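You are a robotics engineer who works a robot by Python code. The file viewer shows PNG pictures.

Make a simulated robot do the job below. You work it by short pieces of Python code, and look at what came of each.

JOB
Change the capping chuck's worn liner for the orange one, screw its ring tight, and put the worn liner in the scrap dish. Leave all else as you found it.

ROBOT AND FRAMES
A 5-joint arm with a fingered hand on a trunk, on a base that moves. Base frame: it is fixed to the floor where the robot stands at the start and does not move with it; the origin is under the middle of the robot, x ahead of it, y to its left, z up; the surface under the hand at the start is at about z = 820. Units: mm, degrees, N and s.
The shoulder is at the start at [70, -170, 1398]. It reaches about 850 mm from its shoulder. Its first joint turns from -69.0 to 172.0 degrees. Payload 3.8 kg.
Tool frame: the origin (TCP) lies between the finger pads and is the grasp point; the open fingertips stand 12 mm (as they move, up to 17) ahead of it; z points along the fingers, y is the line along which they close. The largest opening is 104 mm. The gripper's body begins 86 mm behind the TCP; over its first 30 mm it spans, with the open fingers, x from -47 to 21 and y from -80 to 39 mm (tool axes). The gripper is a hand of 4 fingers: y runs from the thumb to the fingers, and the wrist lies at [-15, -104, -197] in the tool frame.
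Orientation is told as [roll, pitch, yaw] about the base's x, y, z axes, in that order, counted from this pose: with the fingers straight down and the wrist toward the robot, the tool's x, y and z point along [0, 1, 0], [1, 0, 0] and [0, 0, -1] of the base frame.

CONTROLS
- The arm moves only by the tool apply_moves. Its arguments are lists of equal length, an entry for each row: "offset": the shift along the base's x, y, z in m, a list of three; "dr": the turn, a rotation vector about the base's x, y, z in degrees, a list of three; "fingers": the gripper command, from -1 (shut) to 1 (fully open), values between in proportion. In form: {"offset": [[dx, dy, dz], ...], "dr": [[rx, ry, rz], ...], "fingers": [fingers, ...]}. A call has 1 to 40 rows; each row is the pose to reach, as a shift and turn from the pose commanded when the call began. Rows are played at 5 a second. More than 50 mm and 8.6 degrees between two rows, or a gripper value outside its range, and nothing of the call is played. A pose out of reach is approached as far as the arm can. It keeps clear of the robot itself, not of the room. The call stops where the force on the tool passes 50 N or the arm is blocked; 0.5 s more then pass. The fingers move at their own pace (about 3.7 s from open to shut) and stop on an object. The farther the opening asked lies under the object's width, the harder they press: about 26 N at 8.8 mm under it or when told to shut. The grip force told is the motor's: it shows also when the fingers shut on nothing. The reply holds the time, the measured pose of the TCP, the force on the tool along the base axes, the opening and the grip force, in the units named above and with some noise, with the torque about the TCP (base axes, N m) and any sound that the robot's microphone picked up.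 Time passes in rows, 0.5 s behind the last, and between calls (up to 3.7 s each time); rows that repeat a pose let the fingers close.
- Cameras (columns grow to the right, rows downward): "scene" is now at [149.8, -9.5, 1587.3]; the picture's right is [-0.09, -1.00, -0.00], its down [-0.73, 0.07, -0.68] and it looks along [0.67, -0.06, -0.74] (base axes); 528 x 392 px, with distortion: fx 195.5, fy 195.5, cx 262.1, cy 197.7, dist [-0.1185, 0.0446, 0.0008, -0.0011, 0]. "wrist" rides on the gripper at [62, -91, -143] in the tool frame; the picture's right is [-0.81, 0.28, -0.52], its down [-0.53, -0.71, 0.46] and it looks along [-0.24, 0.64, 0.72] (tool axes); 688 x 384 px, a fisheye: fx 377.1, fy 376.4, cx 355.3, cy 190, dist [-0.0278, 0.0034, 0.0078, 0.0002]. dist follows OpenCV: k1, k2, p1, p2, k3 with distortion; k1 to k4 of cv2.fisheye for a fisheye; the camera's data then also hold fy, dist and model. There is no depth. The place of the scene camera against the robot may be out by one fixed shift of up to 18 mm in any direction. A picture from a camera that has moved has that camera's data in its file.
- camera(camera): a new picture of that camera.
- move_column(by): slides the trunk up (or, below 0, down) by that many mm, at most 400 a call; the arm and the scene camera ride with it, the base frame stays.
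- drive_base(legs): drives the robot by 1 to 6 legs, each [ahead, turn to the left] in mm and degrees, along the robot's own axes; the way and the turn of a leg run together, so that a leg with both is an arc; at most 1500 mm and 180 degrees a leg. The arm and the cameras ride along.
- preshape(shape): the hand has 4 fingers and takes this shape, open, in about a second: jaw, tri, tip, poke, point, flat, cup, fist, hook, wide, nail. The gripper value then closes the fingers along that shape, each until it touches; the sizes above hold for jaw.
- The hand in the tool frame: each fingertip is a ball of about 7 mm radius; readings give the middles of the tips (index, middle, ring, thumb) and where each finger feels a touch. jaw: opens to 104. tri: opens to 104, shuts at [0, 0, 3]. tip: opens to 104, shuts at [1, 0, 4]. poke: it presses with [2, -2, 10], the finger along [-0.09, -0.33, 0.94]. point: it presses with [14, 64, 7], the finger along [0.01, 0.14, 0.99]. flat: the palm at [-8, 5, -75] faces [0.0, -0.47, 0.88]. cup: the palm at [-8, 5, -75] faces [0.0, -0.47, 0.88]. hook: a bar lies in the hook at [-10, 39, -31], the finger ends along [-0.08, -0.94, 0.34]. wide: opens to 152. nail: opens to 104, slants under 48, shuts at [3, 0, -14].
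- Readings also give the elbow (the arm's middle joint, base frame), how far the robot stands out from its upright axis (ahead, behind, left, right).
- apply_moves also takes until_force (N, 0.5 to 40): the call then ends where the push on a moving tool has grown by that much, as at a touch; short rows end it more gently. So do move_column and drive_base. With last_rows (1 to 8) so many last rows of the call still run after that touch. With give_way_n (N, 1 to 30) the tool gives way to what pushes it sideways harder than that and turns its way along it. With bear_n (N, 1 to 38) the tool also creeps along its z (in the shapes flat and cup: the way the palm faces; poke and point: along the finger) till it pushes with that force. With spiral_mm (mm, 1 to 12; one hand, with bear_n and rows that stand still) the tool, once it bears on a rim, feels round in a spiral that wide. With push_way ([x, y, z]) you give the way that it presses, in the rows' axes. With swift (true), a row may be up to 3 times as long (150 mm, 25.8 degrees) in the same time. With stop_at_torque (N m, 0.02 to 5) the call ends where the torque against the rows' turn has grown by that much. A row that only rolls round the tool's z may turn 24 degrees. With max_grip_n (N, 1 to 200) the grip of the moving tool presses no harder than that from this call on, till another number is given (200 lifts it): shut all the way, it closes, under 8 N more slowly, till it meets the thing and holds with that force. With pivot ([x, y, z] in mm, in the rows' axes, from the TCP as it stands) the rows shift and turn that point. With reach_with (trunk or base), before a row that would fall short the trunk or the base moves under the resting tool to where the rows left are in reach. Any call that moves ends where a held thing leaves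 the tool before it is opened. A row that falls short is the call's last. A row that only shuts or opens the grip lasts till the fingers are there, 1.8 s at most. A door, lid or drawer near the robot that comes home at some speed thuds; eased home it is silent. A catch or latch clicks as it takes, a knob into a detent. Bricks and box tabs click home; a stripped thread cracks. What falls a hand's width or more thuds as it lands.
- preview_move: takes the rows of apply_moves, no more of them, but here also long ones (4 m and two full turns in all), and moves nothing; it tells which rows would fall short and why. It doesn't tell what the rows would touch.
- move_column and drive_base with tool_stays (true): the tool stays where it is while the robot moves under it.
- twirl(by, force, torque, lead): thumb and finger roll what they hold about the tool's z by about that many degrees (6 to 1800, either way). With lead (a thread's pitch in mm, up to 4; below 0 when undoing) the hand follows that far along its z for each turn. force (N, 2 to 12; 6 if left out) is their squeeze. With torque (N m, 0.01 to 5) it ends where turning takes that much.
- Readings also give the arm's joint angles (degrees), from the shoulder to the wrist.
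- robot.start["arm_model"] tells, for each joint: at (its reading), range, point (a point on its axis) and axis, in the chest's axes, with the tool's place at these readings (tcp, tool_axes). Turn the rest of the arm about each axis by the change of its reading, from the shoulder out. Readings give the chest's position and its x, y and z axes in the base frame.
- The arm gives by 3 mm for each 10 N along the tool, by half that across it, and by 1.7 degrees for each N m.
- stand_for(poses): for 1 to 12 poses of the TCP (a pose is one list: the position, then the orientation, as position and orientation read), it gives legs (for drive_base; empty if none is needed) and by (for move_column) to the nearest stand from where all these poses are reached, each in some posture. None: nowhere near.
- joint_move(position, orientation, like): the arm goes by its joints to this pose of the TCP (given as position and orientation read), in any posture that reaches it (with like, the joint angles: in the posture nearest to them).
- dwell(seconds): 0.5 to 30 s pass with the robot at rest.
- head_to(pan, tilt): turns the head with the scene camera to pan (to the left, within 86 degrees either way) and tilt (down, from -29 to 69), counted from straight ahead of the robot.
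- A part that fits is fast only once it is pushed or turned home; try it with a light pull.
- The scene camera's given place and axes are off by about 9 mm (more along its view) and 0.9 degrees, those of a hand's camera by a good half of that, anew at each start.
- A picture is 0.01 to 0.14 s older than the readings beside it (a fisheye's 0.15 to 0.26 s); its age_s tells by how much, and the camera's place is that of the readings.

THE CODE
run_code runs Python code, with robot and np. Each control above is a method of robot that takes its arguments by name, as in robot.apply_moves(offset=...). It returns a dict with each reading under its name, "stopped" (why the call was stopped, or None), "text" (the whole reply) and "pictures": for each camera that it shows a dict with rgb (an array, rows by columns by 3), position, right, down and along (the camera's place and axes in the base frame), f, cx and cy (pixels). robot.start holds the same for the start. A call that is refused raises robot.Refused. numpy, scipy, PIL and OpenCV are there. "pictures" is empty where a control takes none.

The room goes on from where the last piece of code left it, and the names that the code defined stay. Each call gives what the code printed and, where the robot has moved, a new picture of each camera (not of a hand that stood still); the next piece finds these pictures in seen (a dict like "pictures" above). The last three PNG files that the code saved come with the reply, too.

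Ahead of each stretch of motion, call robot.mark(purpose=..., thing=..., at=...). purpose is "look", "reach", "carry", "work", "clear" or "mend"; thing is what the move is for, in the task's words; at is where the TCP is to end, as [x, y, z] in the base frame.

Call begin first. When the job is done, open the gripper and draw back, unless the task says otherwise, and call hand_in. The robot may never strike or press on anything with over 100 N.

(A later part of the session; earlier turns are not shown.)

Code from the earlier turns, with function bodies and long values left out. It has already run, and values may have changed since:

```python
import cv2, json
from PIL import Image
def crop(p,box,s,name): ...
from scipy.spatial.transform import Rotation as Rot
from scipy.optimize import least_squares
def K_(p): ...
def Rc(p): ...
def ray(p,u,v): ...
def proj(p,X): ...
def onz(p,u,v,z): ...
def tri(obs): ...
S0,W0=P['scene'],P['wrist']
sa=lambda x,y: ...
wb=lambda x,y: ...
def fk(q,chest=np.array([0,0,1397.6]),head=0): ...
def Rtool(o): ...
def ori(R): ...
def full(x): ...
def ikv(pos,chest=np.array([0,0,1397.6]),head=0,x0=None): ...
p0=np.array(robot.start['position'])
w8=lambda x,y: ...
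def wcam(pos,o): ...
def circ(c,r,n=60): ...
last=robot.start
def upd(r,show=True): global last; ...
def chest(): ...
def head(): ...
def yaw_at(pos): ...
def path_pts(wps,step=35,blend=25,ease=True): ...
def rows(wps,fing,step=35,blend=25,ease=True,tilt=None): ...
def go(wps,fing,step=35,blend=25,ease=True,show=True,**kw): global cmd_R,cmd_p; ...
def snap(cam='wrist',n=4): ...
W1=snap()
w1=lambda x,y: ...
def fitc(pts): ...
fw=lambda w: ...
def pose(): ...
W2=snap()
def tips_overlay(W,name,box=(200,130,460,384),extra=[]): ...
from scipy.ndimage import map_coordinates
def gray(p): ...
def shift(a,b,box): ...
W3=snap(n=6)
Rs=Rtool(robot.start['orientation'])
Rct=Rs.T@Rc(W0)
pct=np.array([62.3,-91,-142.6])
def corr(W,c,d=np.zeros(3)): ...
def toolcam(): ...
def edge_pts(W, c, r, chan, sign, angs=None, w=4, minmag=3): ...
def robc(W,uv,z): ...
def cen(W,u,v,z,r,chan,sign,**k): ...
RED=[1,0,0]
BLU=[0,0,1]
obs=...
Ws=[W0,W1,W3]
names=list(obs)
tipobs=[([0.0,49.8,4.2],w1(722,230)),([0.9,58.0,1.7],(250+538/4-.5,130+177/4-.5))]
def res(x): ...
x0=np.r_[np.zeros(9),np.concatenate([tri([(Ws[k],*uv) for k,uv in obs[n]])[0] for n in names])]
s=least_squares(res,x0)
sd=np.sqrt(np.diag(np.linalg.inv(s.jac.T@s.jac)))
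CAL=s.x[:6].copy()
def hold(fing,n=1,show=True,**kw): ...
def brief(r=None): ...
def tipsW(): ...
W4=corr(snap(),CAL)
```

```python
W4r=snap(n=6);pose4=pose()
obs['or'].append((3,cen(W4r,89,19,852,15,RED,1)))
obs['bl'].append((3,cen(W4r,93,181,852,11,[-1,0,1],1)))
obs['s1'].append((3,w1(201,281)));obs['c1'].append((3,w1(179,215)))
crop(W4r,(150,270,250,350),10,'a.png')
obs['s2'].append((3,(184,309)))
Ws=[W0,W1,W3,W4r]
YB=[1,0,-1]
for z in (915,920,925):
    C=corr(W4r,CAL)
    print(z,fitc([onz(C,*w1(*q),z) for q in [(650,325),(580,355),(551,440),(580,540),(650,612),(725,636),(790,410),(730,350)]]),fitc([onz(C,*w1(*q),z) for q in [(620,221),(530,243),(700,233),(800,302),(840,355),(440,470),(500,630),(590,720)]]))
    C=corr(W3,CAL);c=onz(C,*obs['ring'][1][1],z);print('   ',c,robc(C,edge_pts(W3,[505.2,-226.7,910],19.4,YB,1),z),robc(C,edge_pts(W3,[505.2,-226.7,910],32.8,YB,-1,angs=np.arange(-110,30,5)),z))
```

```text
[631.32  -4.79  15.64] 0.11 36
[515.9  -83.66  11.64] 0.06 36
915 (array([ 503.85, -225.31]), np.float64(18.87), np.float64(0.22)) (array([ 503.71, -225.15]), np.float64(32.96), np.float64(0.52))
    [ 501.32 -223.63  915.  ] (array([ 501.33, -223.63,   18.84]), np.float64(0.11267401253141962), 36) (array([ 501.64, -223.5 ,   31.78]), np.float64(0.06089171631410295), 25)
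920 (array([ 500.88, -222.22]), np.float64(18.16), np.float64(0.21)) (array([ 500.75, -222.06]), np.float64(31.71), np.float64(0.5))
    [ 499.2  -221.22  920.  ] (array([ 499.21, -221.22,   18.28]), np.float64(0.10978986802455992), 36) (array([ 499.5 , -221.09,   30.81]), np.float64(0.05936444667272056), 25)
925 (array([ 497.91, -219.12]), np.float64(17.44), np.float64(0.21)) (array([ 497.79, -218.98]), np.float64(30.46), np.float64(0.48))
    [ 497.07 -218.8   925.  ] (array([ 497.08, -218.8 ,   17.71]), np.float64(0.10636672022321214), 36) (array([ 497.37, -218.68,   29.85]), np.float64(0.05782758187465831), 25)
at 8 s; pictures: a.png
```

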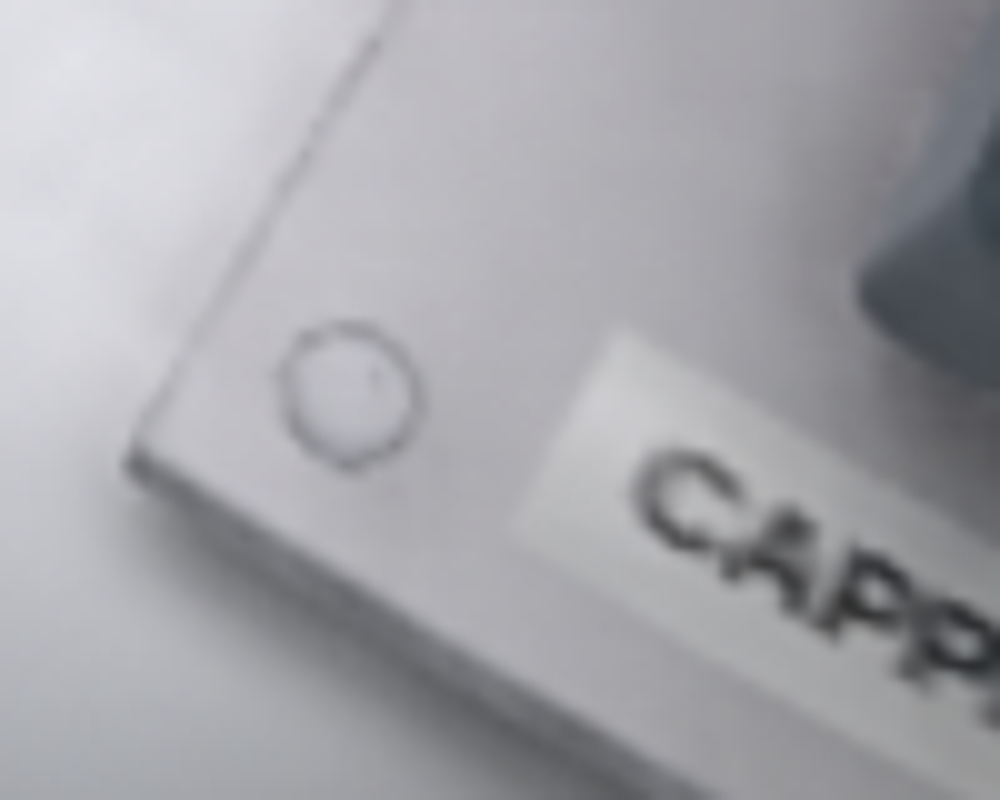

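```python
obs['s2'][-1]=(3,(184.6,309.0))
obs.pop('ring',None);names=list(obs)
E={'in':{1:edge_pts(W1,[510.9,-226.9,910],18.8,YB,1),2:edge_pts(W3,[505.2,-226.7,910],19.4,YB,1),3:edge_pts(corr(W4r,CAL),[500.9,-222.2,920],18.16,YB,1,angs=np.arange(-40,190,8),w=3)},
'out':{1:edge_pts(W1,[511,-227,910],32.3,YB,-1,angs=np.arange(-130,30,8)),2:edge_pts(W3,[505.2,-226.7,910],32.8,YB,-1,angs=np.arange(-90,30,6)),3:edge_pts(corr(W4r,CAL),[500.8,-222.1,920],31.5,YB,-1,angs=np.arange(-45,35,4),w=3,minmag=2)}}
def unproj(C,uv,z):
    n=cv2.fisheye.undistortPoints(np.array(uv,float).reshape(-1,1,2),K_(C),np.array(C['dist'],float)).reshape(-1,2)
    d=np.c_[n,np.ones(len(n))]@Rc(C).T;return C['position']+d*((z-C['position'][2])/d[:,2])[:,None]
def res(x,touch=True):
    c=x[:6];D=x[6:18].reshape(4,3);g=x[18:23];X=x[23:].reshape(-1,3)
    C=[corr(W,c,d) for W,d in zip(Ws,D)];o=[c[:2]/2.5,c[2:3]/4,c[3:]/.35,(D[1]-[-6,2,1])/4,D[[0,2,3]].ravel()/.5]
    for i,n in enumerate(names):
        for k,uv in obs[n]:o.append((proj(C[k],X[i])[0]-uv)/.4)
    for t,uv in tipobs:o.append((proj(corr(toolcam(),c),t)[0]-uv)/2)
    Z={n:X[i,2] for i,n in enumerate(names)}
    o.append(np.array([Z['or']-Z['bl'],Z['s1']-Z['s2'],Z['s1']-Z['s3']])/.3)
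    for j,key in enumerate(E):
        for k,uv in E[key].items():o.append((np.linalg.norm(unproj(C[k],uv,g[2])[:,:2]-g[:2],axis=1)-g[3+j])/.5)
    if touch:
        t=pose4[1].T@(g[:3]-pose4[0]);o.append([(t[1]+2.1)/.6,(g[4]-29.7)/.6])
    return np.concatenate(o)
x0=np.r_[np.zeros(18),[501,-222,920,18,30],np.concatenate([tri([(Ws[k],*uv) for k,uv in obs[n]])[0] for n in names])]
for touch in(False,True):
    s=least_squares(res,x0,args=(touch,),loss='soft_l1');sd=np.sqrt(np.diag(np.linalg.inv(s.jac.T@s.jac)));print(s.cost,s.x[:6],sd[:6],s.x[6:18])
    print('ring',s.x[18:23],sd[18:23],'in tool',pose4[1].T@(s.x[18:21]-pose4[0]))
    for i,n in enumerate(names):print(n,s.x[23+3*i:26+3*i])
CAL=s.x[:6].copy();RING=s.x[18:23].copy()
tips_overlay(corr(W4r,CAL,s.x[15:18]),'c.png',extra=[(RING[:3],RING[3]),(RING[:3],RING[4]),(RING[:3]-[0,0,26],RING[4])])
```

```text
33.20493958637734 [-1.51  0.79 -0.54 -0.15  0.35 -0.05] [1.04 1.04 3.72 0.18 0.2  0.26] [ 0.02 -0.12  0.05 -4.76  1.83  1.48  0.22 -0.06 -0.04 -0.28  0.18 -0.02]
ring [ 496.51 -218.1   927.25   17.38   29.66] [2.46 1.78 2.88 0.17 0.29] in tool [  4.24  -8.41 -23.64]
or [628.61  -6.41 852.26]
bl [514.13 -84.16 852.3 ]
s1 [ 550.03 -177.77  838.46]
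s2 [ 469.43 -157.92  838.41]
s3 [ 444.74 -256.68  838.51]
c1 [ 559.86 -171.    839.05]
35.21770453802212 [-1.41 -0.21  7.7  -0.33  0.5   0.1 ] [1.02 0.92 1.89 0.18 0.21 0.26] [-0.06 -0.25  0.03 -4.58  2.    1.58  0.42  0.02 -0.   -0.17  0.19 -0.03]
ring [ 502.   -221.6   921.33   17.44   29.75] [0.61 0.98 1.41 0.16 0.27] in tool [  1.97  -2.29 -17.73]
or [634.8  -10.35 846.55]
bl [520.02 -87.51 846.6 ]
s1 [ 555.38 -181.33  833.  ]
s2 [ 474.91 -161.11  832.94]
s3 [ 449.76 -259.8   833.05]
c1 [ 565.32 -174.63  833.45]
at 8 s; pictures: c.png
```

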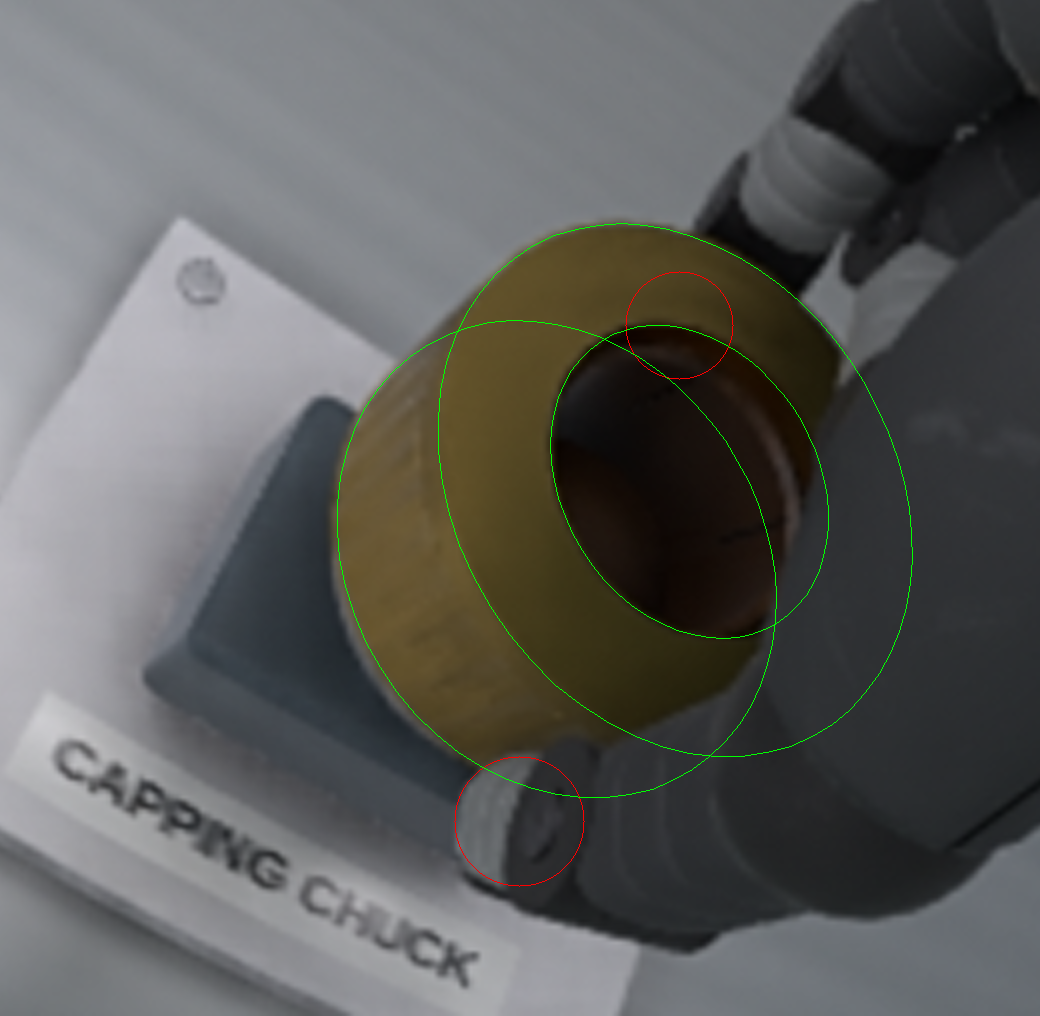

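```python
robot.mark(purpose='reach',thing="chuck's ring",at=[502,-221.8,911.5])
hold(fw(63),1,show=False,max_grip_n=200);brief()
go([(502,-221.9,911.7)],fw(63),step=6,show=False);brief()
Wa=snap()
robot.mark(purpose='work',thing="chuck's ring",at=[502,-221.8,912.5])
upd(robot.twirl(by=-90,force=10,lead=-2.5))
Wb=snap();crop(Wa,(250,170,430,370),5,'a.png');crop(Wb,(250,170,430,370),5,'b.png')
```

```text
time_s: 9.5
position: [503.4, -223.6, 903.8]
orientation: [0.0, 0.1, -12.1]
wrist_force: [-0.1, -0.3, -0.7]
mean force: [0.21, -0.07, -0.16]
moment: [-0.04, 0.01, -0.05]
gripper_width: 65.9
finger_force: 0.1
fingertips: [[0.6, 38.1, 4.7], [-9.1, -2.7, -49.6], [-24.0, -6.9, -57.5], [1.0, -39.9, 2.9]]
joint angles: [2.6, 8.7, 0.0, 100.9, 0.0, -67.5, 14.5]
chest position: [0.0, -0.1, 1397.6]
aim [ 502.  -221.9  911.7] [  0.     0.   -11.99] stopped None
time_s: 10.5
position: [501.5, -222.3, 912.2]
orientation: [0.1, 0.1, -12.0]
wrist_force: [0.1, 0.1, -0.4]
moment: [0.0, 0.02, 0.0]
gripper_width: 66.0
finger_force: 0.0
fingertips: [[0.1, 39.4, 4.1], [-9.0, -3.0, -47.1], [-24.5, -7.5, -54.8], [0.6, -38.6, 3.0]]
joint angles: [2.7, 8.5, 0.0, 102.6, 0.0, -69.2, 14.4]
chest position: [0.1, -0.1, 1397.6]
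time_s: 12.4
position: [501.7, -222.5, 911.8]
orientation: [0.1, 0.0, -12.0]
wrist_force: [-0.6, 0.2, -0.1]
mean force: [0.11, -0.02, 0.33]
moment: [-0.02, -0.03, 0.0]
gripper_width: 52.4
finger_force: 10.0
shape: tip
fingertips: [[0.2, 32.8, 4.7], [-9.0, -3.1, -56.3], [-24.9, -5.5, -63.8], [-0.2, -35.6, 3.1]]
touch: [[0.4, 28.6, 3.9], -, -, [0.7, -30.3, 2.7]]
joint angles: [2.7, 8.6, 0.0, 102.5, 0.0, -69.1, 14.4]
elbow: [114.9, -221.7, 1062.2]
trunk travel left (down, up): [-850.0, 90.0]
robot x, y, heading: [0.2, -0.1, 0.2]
stands out: [557.0, 272.0, 309.0, 309.0]
chest position: [0.1, -0.1, 1397.6]
chest axes: [[1.0, 0.0, -0.0001], [0.0, 1.0, 0.0001], [0.0001, -0.0001, 1.0]]
head pan, tilt: [-5.3, 47.4]
fingers rolled: 0.0
strokes: 0
stopped: the wrist has no room to roll
at 12 s; pictures: scene, wrist, a.png, b.png
```

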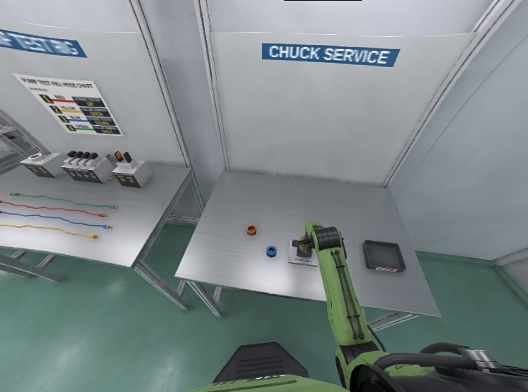

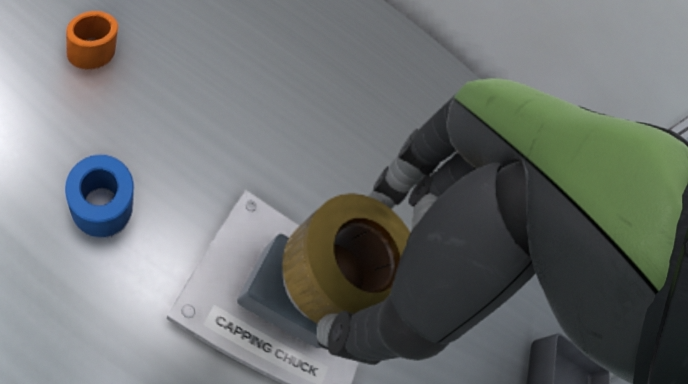

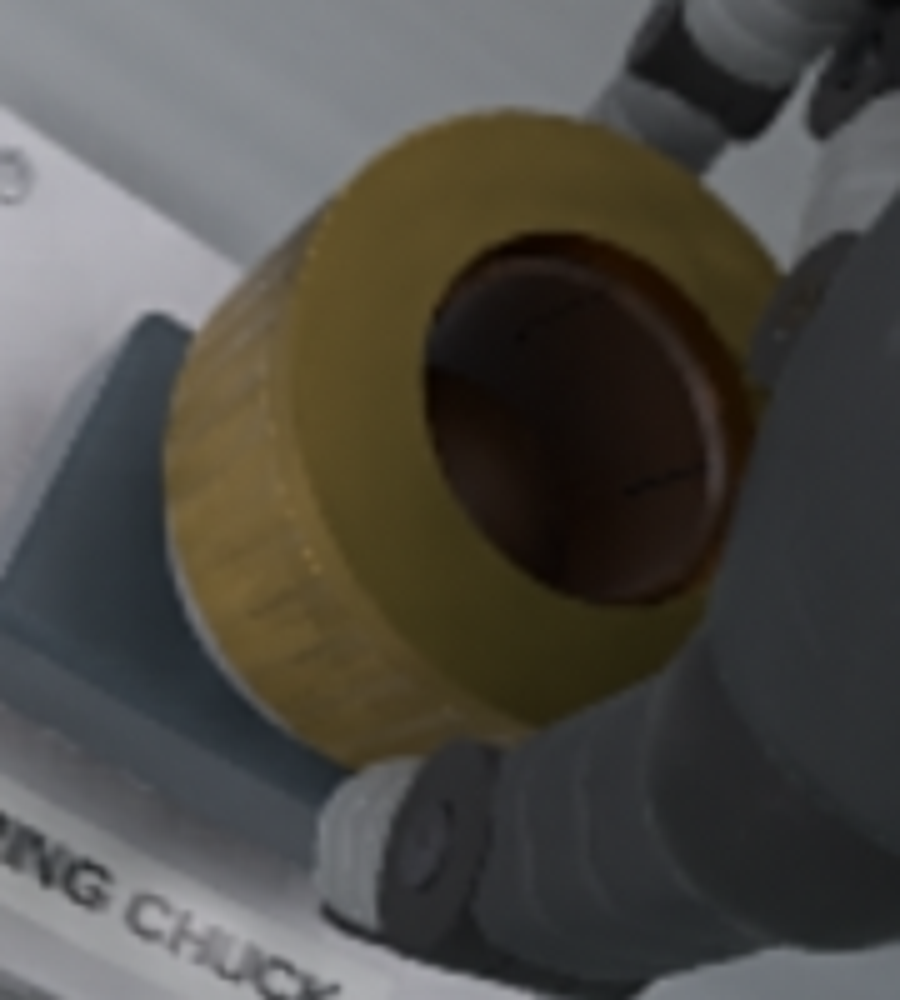

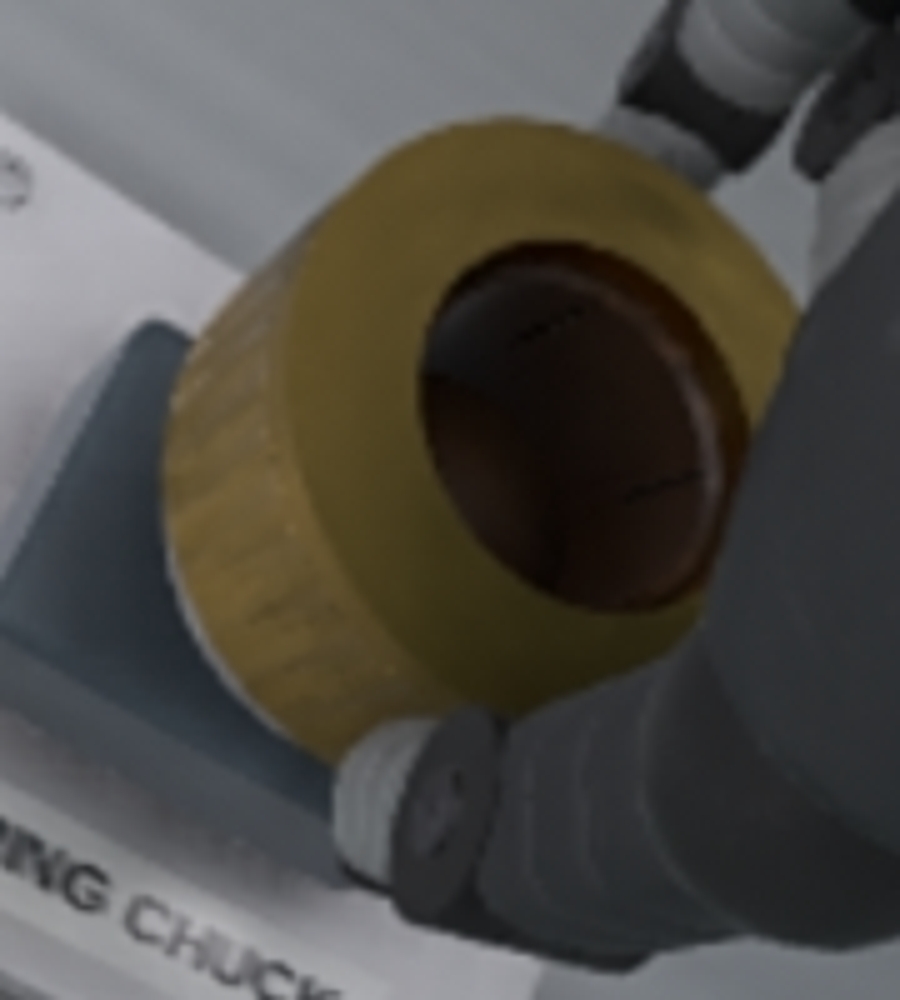

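```python
try:
    upd(robot.twirl(by=-30,force=10))
except robot.Refused as e: print('refused',e)
Wc=snap();crop(Wc,(250,170,430,370),5,'a.png')
```

```text
time_s: 17.3
position: [501.5, -222.7, 912.0]
orientation: [0.1, 0.1, -12.0]
wrist_force: [-0.6, 0.9, 0.1]
moment: [0.02, -0.05, -0.02]
gripper_width: 63.2
finger_force: 0.0
shape: tip
fingertips: [[1.1, 38.0, 3.7], [-9.0, -4.0, -48.9], [-25.2, -5.9, -58.7], [-0.6, -40.9, 2.6]]
joint angles: [2.7, 8.6, 0.0, 102.5, 0.0, -69.2, 14.4]
elbow: [114.9, -221.7, 1062.2]
trunk travel left (down, up): [-850.0, 90.0]
robot x, y, heading: [0.2, -0.1, 0.2]
stands out: [559.0, 272.0, 309.0, 309.0]
chest position: [0.0, -0.1, 1397.6]
chest axes: [[1.0, -0.0002, 0.0], [0.0002, 1.0, 0.0002], [0.0, -0.0002, 1.0]]
head pan, tilt: [-5.3, 47.4]
fingers rolled: -30.0
strokes: 2
at 17 s; pictures: scene, wrist, a.png
```

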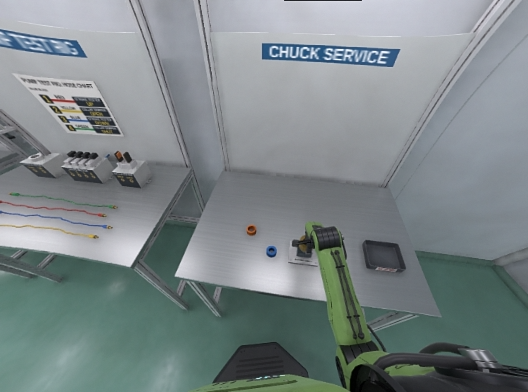

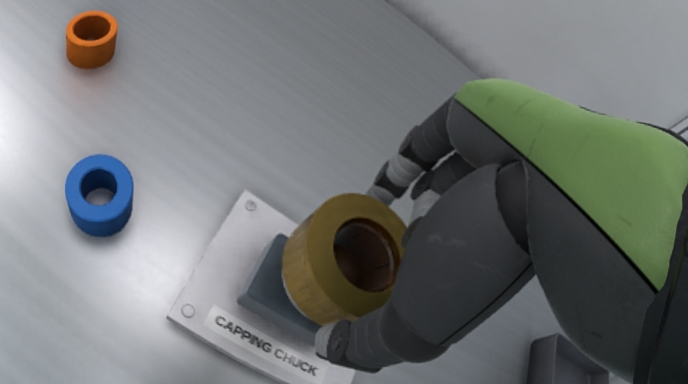

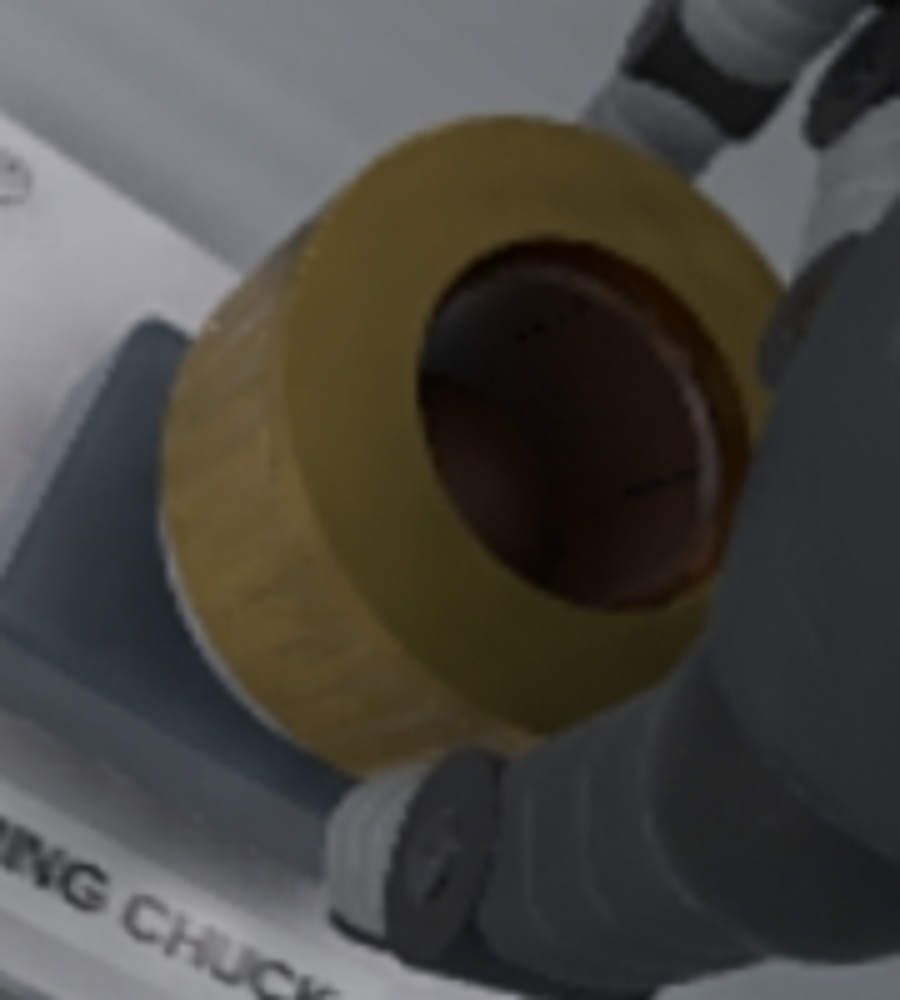

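```python
from scipy.ndimage import gaussian_filter1d
def ringpos(W,z0=921.3,c0=None):
    C=corr(W,CAL);c=np.r_[RING[:2] if c0 is None else c0,z0]
    for i in range(2):
        e=edge_pts(C,c,17.44,YB,1,angs=np.arange(-50,200,5),w=4,minmag=2);X=unproj(C,e,z0)[:,:2]
        s=least_squares(lambda x:np.linalg.norm(X-x[:2],axis=1)-x[2],[*c[:2],17.4],loss='cauchy',f_scale=.2);c=np.r_[s.x[:2],z0]
    return c,s.x[2]
def unwrap(W,c,r,a0=70,a1=200):
    C=corr(W,CAL);A=np.radians(np.arange(a0,a1,.2));Z=c[2]-np.arange(-2,30,.2)
    X=np.stack([c[0]+r*np.cos(A)[None]+0*Z[:,None],c[1]+r*np.sin(A)[None]+0*Z[:,None],Z[:,None]+0*A[None]],-1)
    uv=proj(C,X.reshape(-1,3)).reshape(len(Z),len(A),2).astype(np.float32)
    return cv2.remap(W['rgb'].astype(np.float32),uv[...,0],uv[...,1],cv2.INTER_CUBIC)
def enh(U):
    g=U.mean(2);g=g/cv2.GaussianBlur(g,(0,0),sigmaX=30,sigmaY=1);return np.clip(128+(g-1)*900,0,255)
def screw(W):
    C=corr(W,CAL);u=proj(C,[555.38,-181.33,833])[0];return u
Us=[]
for W in(W4r,Wa,Wb,Wc):
    c,r=ringpos(W);print(c,r);Us.append(enh(unwrap(W,c,29.75*r/17.44)))
Image.fromarray(np.vstack(Us).astype(np.uint8)).resize((1300,1280)).save('a.png')
def match(U,V):
    o=[]
    for d in range(-250,251):
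        a=U[25:125,50:480];b=np.roll(V,-d,1)[25:125,50:480];m=(np.arange(50,480)+d>=50)&(np.arange(50,480)+d<480)
        o.append(np.corrcoef(a[:,m].ravel(),b[:,m].ravel())[0,1])
    o=np.array(o);k=[i for i in range(1,500) if o[i]>o[i-1] and o[i]>o[i+1]];k.sort(key=lambda i:-o[i]);return [((i-250)*.2,round(float(o[i]),2)) for i in k[:4]]
print(match(Us[1],Us[2]),match(Us[1],Us[3]),match(Us[2],Us[3]))
print(shift(Wb,Wc,(170,190,275,330)),shift(Wb,Wc,(320,205,375,295)))
```

```text
[ 502.33 -221.82  921.3 ] 17.484120959748612
[ 502.62 -222.62  921.3 ] 17.82794120458839
[ 501.82 -222.24  921.3 ] 17.652772613994117
[ 502.   -222.37  921.3 ] 17.645110162480623
[(-0.6000000000000001, 0.39), (34.800000000000004, 0.29), (9.600000000000001, 0.26), (-23.400000000000002, 0.19)] [(-2.6, 0.69), (7.0, 0.37), (-40.800000000000004, 0.18), (30.8, 0.11)] [(7.4, 0.46), (-2.4000000000000004, 0.29), (-26.8, 0.22), (-37.800000000000004, 0.21)]
(array([-0.25, -0.29], dtype=float32), 0.987) (array([-0.21, -0.57], dtype=float32), 0.995)
at 17 s; pictures: a.png
```

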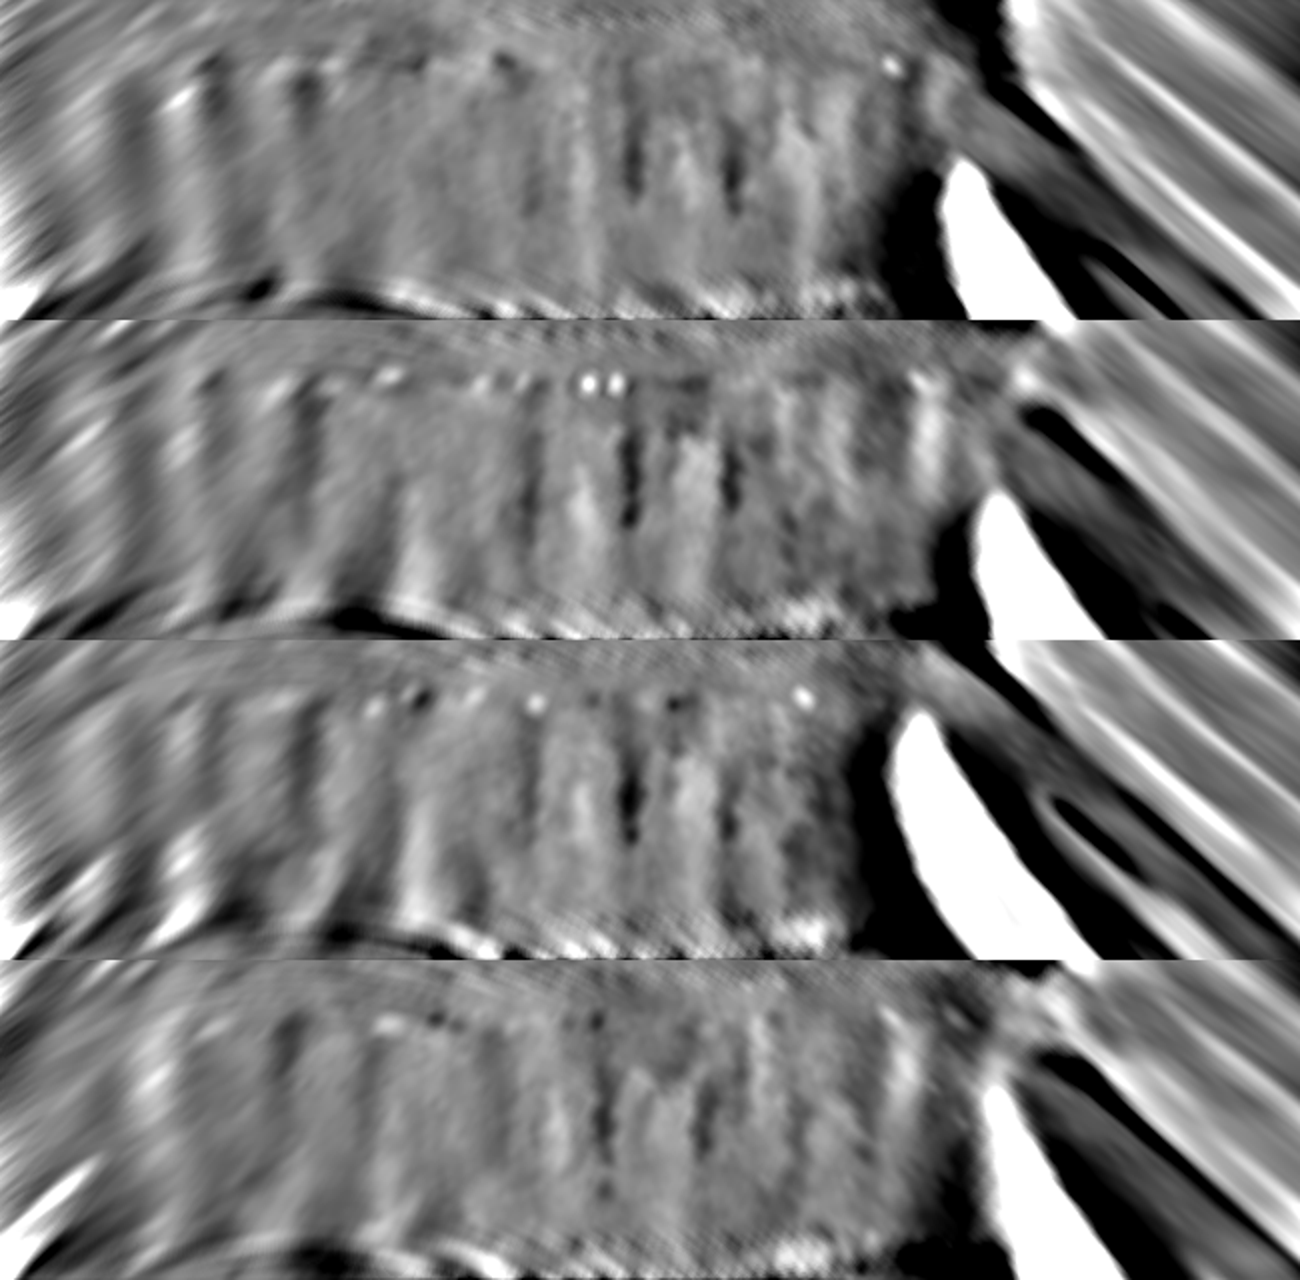

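```python
AX=np.array([502.0,-222.0])
def plate_off(W):
    # shift of the camera (x,y) that puts the plate's edges where they were in the reference view
    def top(W):
        C=corr(W,CAL);gx,gy=np.meshgrid(np.arange(455,575,.5),np.arange(-200,-140,.5))
        uv=proj(C,np.c_[gx.ravel(),gy.ravel(),np.full(gx.size,833.)]).reshape(*gx.shape,2).astype(np.float32)
        g=cv2.remap(W['rgb'].astype(np.float32).mean(2),uv[...,0],uv[...,1],cv2.INTER_CUBIC);g=cv2.GaussianBlur(g,(0,0),1.2)
        m=(gy>-161.1-(gx-474.9)*.2513-7).astype(np.uint8);return g/cv2.GaussianBlur(g,(0,0),4),m
    A,m=top(Wb);B,_=top(W);M=np.eye(2,3,dtype=np.float32)
    cc,M=cv2.findTransformECC(A,B,M,cv2.MOTION_TRANSLATION,(3,100,1e-5),m);return np.r_[-M[:,2]*.5,0]
def ringz(W,z0=922):
    d=plate_off(W);C=corr(W,CAL,d);z=z0;ax=np.array([501.82,-222.24])
    for i in range(2):
        e=edge_pts(C,[*ax,z],17.6,YB,1,angs=np.arange(-30,190,5),w=5,minmag=2)
        s=least_squares(lambda x:np.linalg.norm(unproj(C,e,x[0])[:,:2]-ax-x[2]*np.array([.72,.69]),axis=1)-x[1],[z,17.6,0],loss='cauchy',f_scale=.2);z=s.x[0]
    print('ring top z, r, side',s.x,'cam off',d);return z
ringz(Wb);ringz(Wc)
upd(robot.twirl(by=-180,force=8),False);brief()
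Wd=snap();ringz(Wd);crop(Wd,(250,170,430,370),5,'a.png')
```

```text
ring top z, r, side [921.39  17.72  -0.07] cam off [-0. -0.  0.]
ring top z, r, side [921.6   17.64  -0.06] cam off [-0.05 -0.03  0.  ]
time_s: 34.1
position: [501.5, -222.6, 912.0]
orientation: [0.1, 0.1, -12.0]
wrist_force: [0.1, 0.1, -0.7]
mean force: [0.4, 0.08, 0.1]
moment: [0.01, -0.03, 0.0]
gripper_width: 64.0
finger_force: 0.0
fingertips: [[-1.2, 36.6, 3.5], [-9.1, -4.4, -51.3], [-25.0, -5.6, -59.4], [1.2, -38.7, 2.4]]
joint angles: [2.7, 8.6, 0.0, 102.5, 0.0, -69.2, 14.4]
chest position: [0.0, -0.2, 1397.6]
fingers rolled: -181.0
strokes: 7
ring top z, r, side [922.79  17.66  -0.01] cam off [ 0.14 -0.03  0.  ]
at 34 s; pictures: scene, wrist, a.png
```

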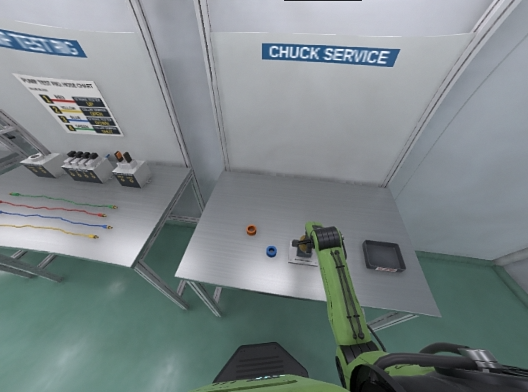

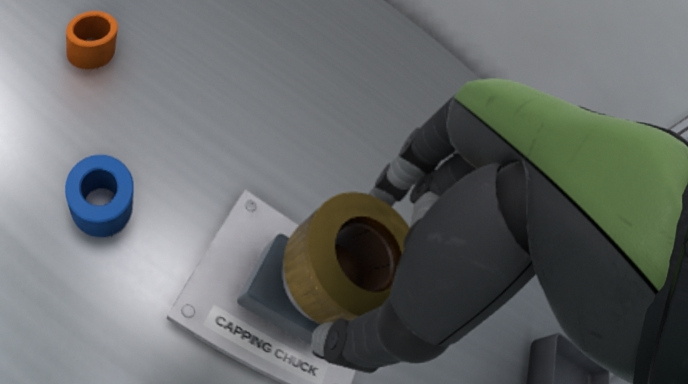

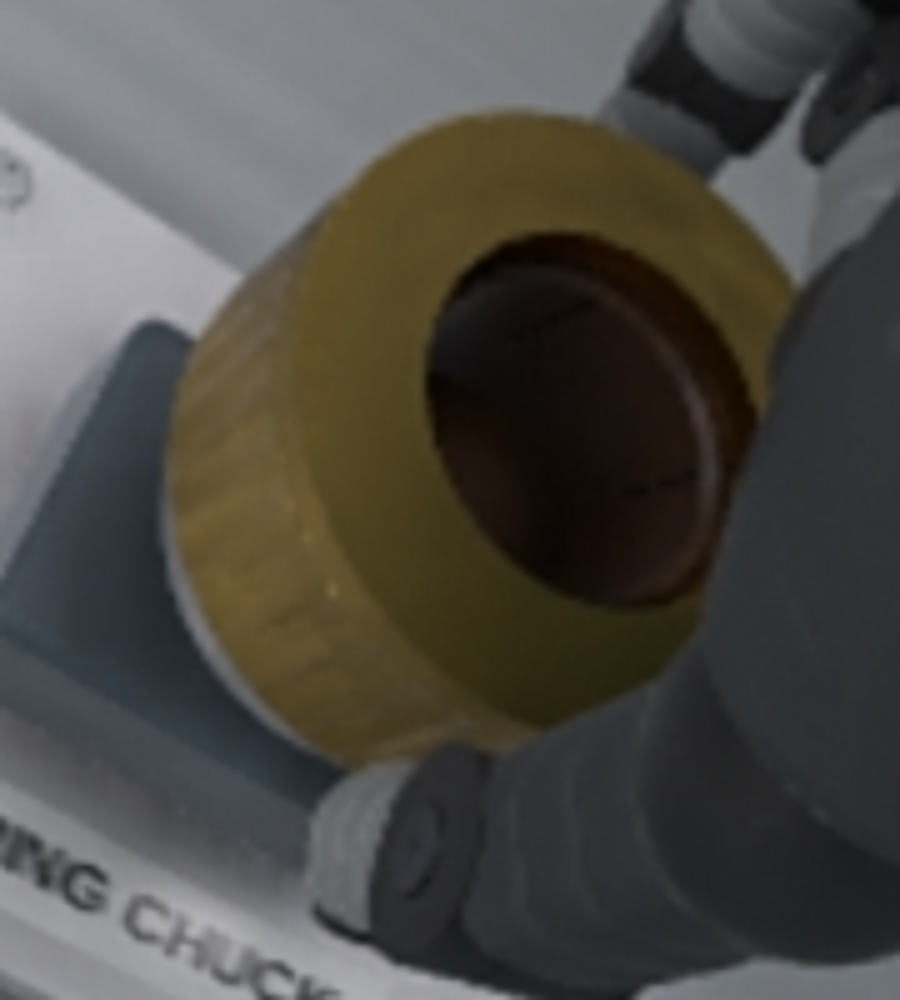

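```python
tot=211;z=922.79;log=[(0,921.39),(30,921.6),(211,922.79)]
for i in range(3):
    r=upd(robot.twirl(by=-130,force=8),False);tot+=-r['fingers rolled']
    W=snap();zn=ringz(W,z+.8);log.append((tot,zn));print(tot,r['strokes'],r['stopped'],r['position'],r.get('mean force'),r['text'].split('\n')[-1])
    d=zn-z;z=zn
    if d<.5 or r['stopped']:break
crop(W,(250,170,430,370),5,'a.png')
```

```text
ring top z, r, side [923.81  17.67  -0.01] cam off [0.1  0.02 0.  ]
342.0 6 None [501.5, -222.6, 911.9] [-0.26, -0.35, -0.01] strokes: 6
ring top z, r, side [924.78  17.62   0.02] cam off [ 0.12 -0.03  0.  ]
470.0 5 None [501.6, -222.8, 912.0] [-0.54, -0.37, 0.08] strokes: 5
ring top z, r, side [925.11  17.34   0.22] cam off [0.04 0.07 0.  ]
597.0 5 None [501.5, -222.6, 911.9] [0.21, -0.23, 0.03] strokes: 5
at 75 s; pictures: scene, wrist, a.png
```

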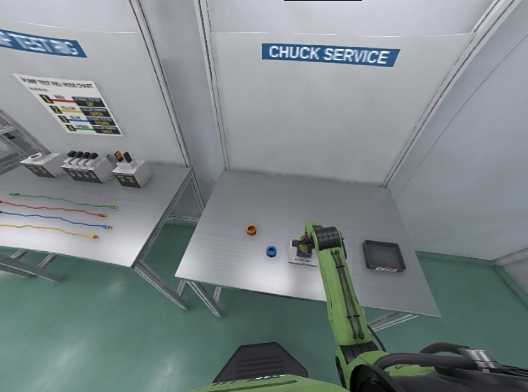

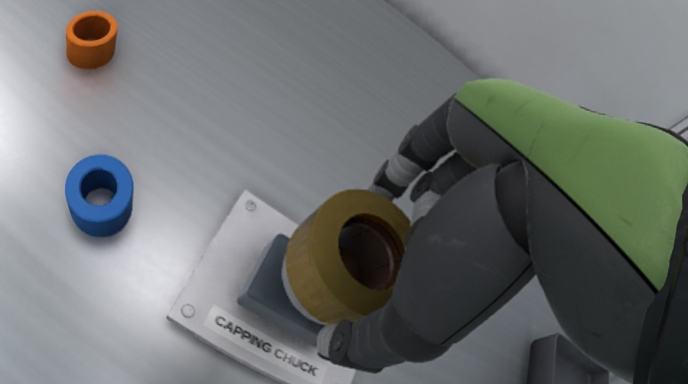

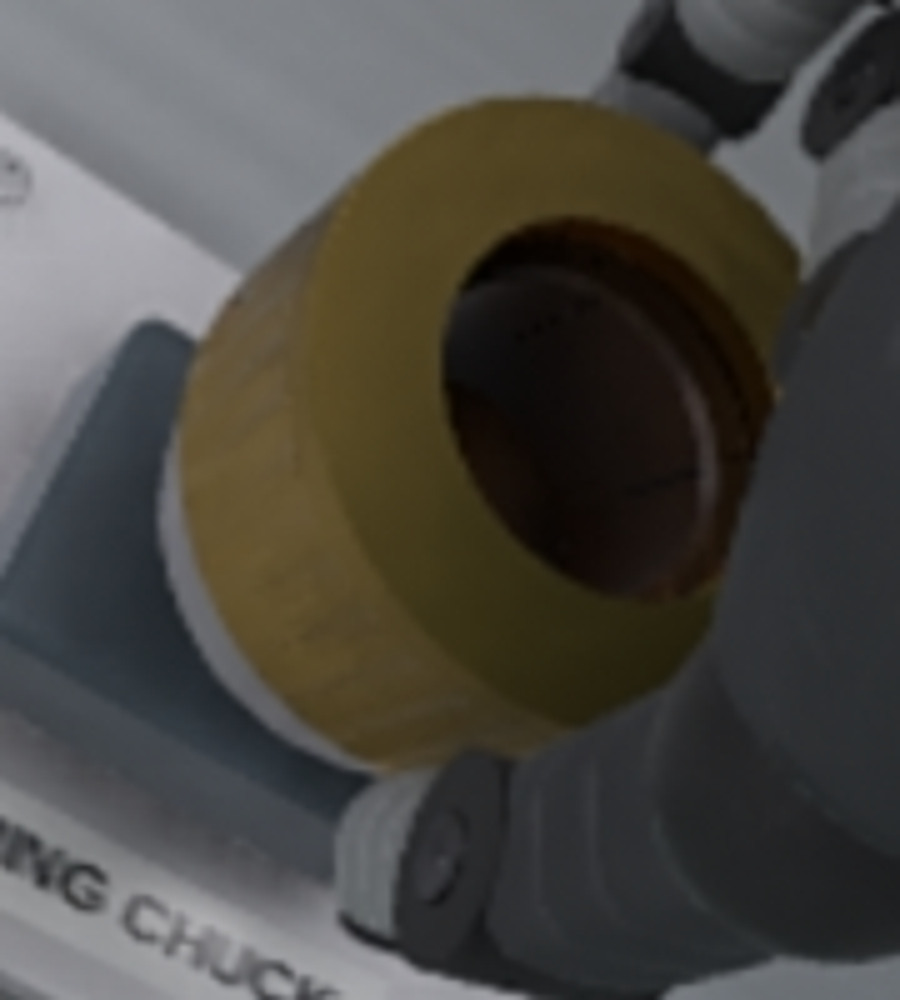

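```python
W_free=W
cmd_p=np.array([502,-221.9,911.7])
robot.mark(purpose='reach',thing="chuck's ring",at=[502,-222,918])
go([(501.8,-221.7,918)],fw(63),step=6,show=False);brief()
hold(-1,1,show=False,max_grip_n=10);brief();print(tipsW())
robot.mark(purpose='carry',thing="chuck's ring",at=[495,-340,839])
go([(501.8,-221.7,932)],-1,step=4,ease=False,show=False,until_force=5);brief()
W=snap();crop(W,(250,170,430,370),5,'a.png')
```

```text
aim [ 501.8 -221.7  918. ] [  0.     0.   -12.12] stopped None
time_s: 75.9
position: [502.2, -221.6, 917.7]
orientation: [0.0, 0.0, -12.1]
wrist_force: [0.5, 0.4, 0.6]
moment: [0.04, 0.01, -0.01]
gripper_width: 63.8
finger_force: 0.1
fingertips: [[-0.4, 37.4, 4.6], [-9.3, -4.2, -46.8], [-25.0, -6.9, -55.2], [0.5, -38.7, 3.2]]
joint angles: [2.8, 8.7, 0.0, 103.5, 0.0, -70.3, 14.5]
chest position: [0.0, -0.1, 1397.6]
time_s: 77.2
position: [502.3, -222.1, 917.6]
orientation: [0.0, 0.1, -12.2]
wrist_force: [0.0, -0.2, -0.8]
mean force: [-0.02, -0.3, 0.04]
moment: [0.03, 0.04, -0.07]
gripper_width: 52.2
finger_force: 9.7
fingertips: [[0.4, 33.4, 4.4], [-8.8, -3.4, -52.2], [-25.0, -7.1, -60.4], [-0.5, -35.0, 3.2]]
touch: [[1.4, 27.1, 4.0], -, -, [0.1, -29.9, 2.9]]
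joint angles: [2.8, 8.7, 0.0, 103.5, 0.0, -70.3, 14.6]
chest position: [0.1, -0.3, 1397.6]
(array([ 535.02, -228.77,  913.14]), array([ 467.98, -215.19,  914.46]), array([ 501.5 , -221.98,  913.8 ]))
aim [ 501.8 -221.7  932. ] [  0.     0.   -12.46] stopped stopped in row 3: the force on the tool changed by as much as was asked; the commanded pose now lies on the row's line, as far along as the tool got
time_s: 78.2
position: [502.2, -222.0, 917.9]
orientation: [0.0, 0.1, -12.1]
wrist_force: [-0.1, -1.1, 0.2]
moment: [-0.02, -0.01, -0.03]
gripper_width: 51.3
finger_force: 9.6
fingertips: [[0.4, 33.4, 4.4], [-8.1, -1.7, -59.2], [-25.1, -3.7, -66.4], [-0.5, -35.0, 3.2]]
touch: [[0.0, 27.7, 4.9], -, -, [0.1, -29.7, 3.3]]
joint angles: [2.7, 8.7, 0.0, 103.8, 0.0, -70.4, 14.5]
chest position: [0.8, -0.9, 1398.2]
stopped in row 3: the force on the tool changed by as much as was asked; the commanded pose now lies on the row's line, as far along as the tool got
at 78 s; pictures: scene, wrist, a.png
```

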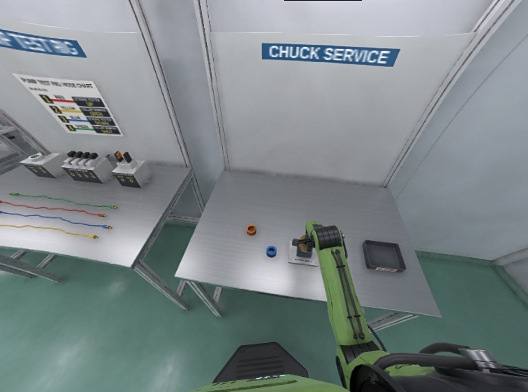

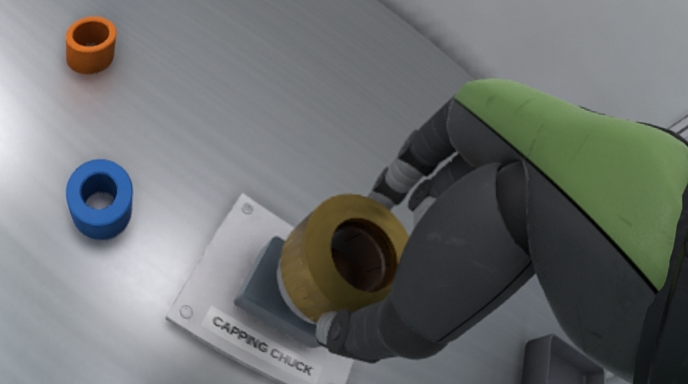

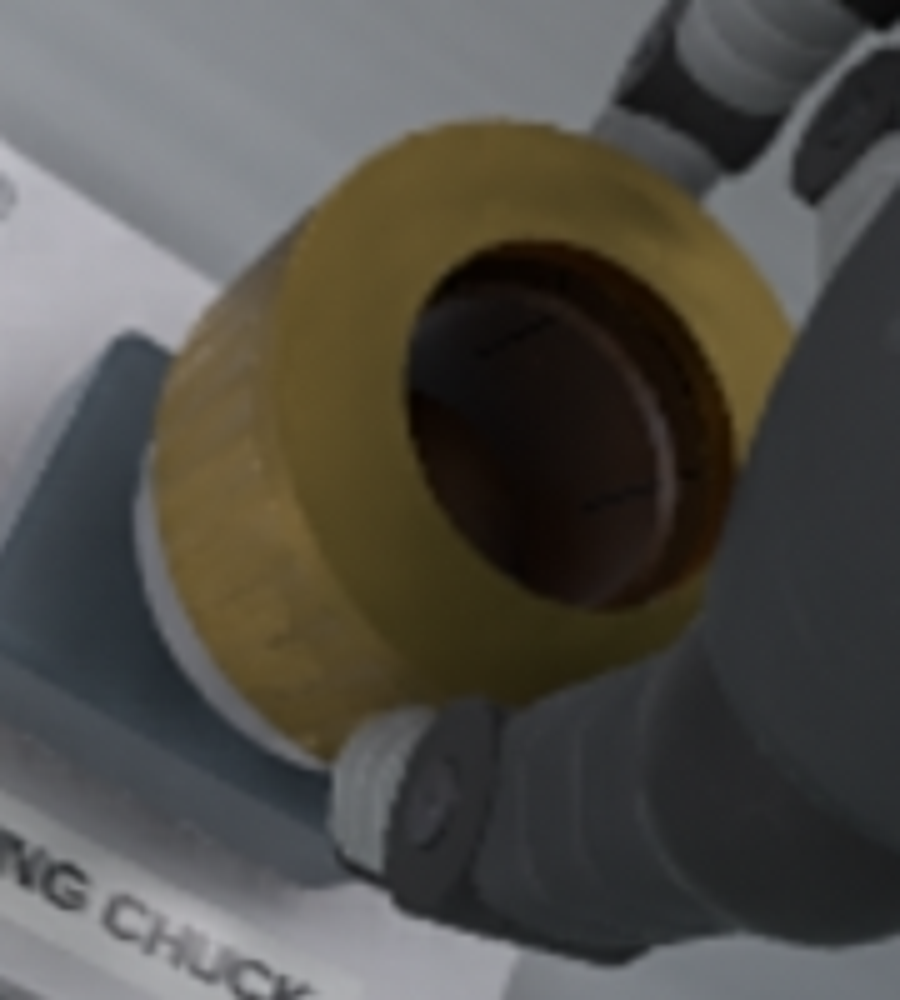

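```python
def ringz(W,z0=922,name=None,d=None):
    d=plate_off(W) if d is None else d;C=corr(W,CAL,d);z=z0;ax=np.array([501.82,-222.24]);G=[0,1,0]
    for i in range(2):
        e=edge_pts(C,[*ax,z],17.6,G,1,angs=np.arange(-30,170,5),w=4,minmag=2)
        s=least_squares(lambda x:np.linalg.norm(unproj(C,e,x[0])[:,:2]-ax-x[2]*np.array([.72,.69]),axis=1)-x[1],[z,17.6,0],loss='cauchy',f_scale=.2);z=s.x[0]
    e2=edge_pts(C,[*ax,z-27],29.75,YB,-1,angs=np.arange(105,160,3),w=3,minmag=2)
    s2=least_squares(lambda x:np.linalg.norm(unproj(C,e2,x[0])[:,:2]-ax,axis=1)-29.75,[z-27],loss='cauchy',f_scale=.2)
    e3=edge_pts(C,[*ax,z],29.75,YB,-1,angs=np.arange(-30,35,3),w=3,minmag=2)
    s3=least_squares(lambda x:np.linalg.norm(unproj(C,e3,x[0])[:,:2]-ax,axis=1)-29.75,[z],loss='cauchy',f_scale=.2)
    print('ring top z, r, side',s.x,'bottom',s2.x,'outer top',s3.x,'cam off',d)
    if name:
        im=np.ascontiguousarray(cv2.resize(np.clip(W['rgb']*1.6,0,255).astype(np.uint8),None,fx=6,fy=6,interpolation=cv2.INTER_CUBIC))
        for q in np.vstack([e,e2,e3]):cv2.circle(im,tuple(((q+.5)*6).astype(int).tolist()),2,(0,255,0),-1)
        Image.fromarray(im[170*6:350*6,260*6:430*6]).save(name)
    return z
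for W_,z_ in((Wb,921.4),(Wc,921.6),(Wd,922.8),(W_free,925.5)):ringz(W_,z_,'a.png')
```

```text
ring top z, r, side [921.2   17.63   0.09] bottom [893.71] outer top [921.45] cam off [-0. -0.  0.]
ring top z, r, side [921.43  17.6    0.06] bottom [894.] outer top [921.63] cam off [-0.05 -0.03  0.  ]
ring top z, r, side [922.75  17.63   0.05] bottom [895.38] outer top [922.97] cam off [ 0.14 -0.03  0.  ]
ring top z, r, side [925.58  17.62   0.25] bottom [898.09] outer top [926.05] cam off [0.04 0.07 0.  ]
at 78 s; pictures: a.png
```

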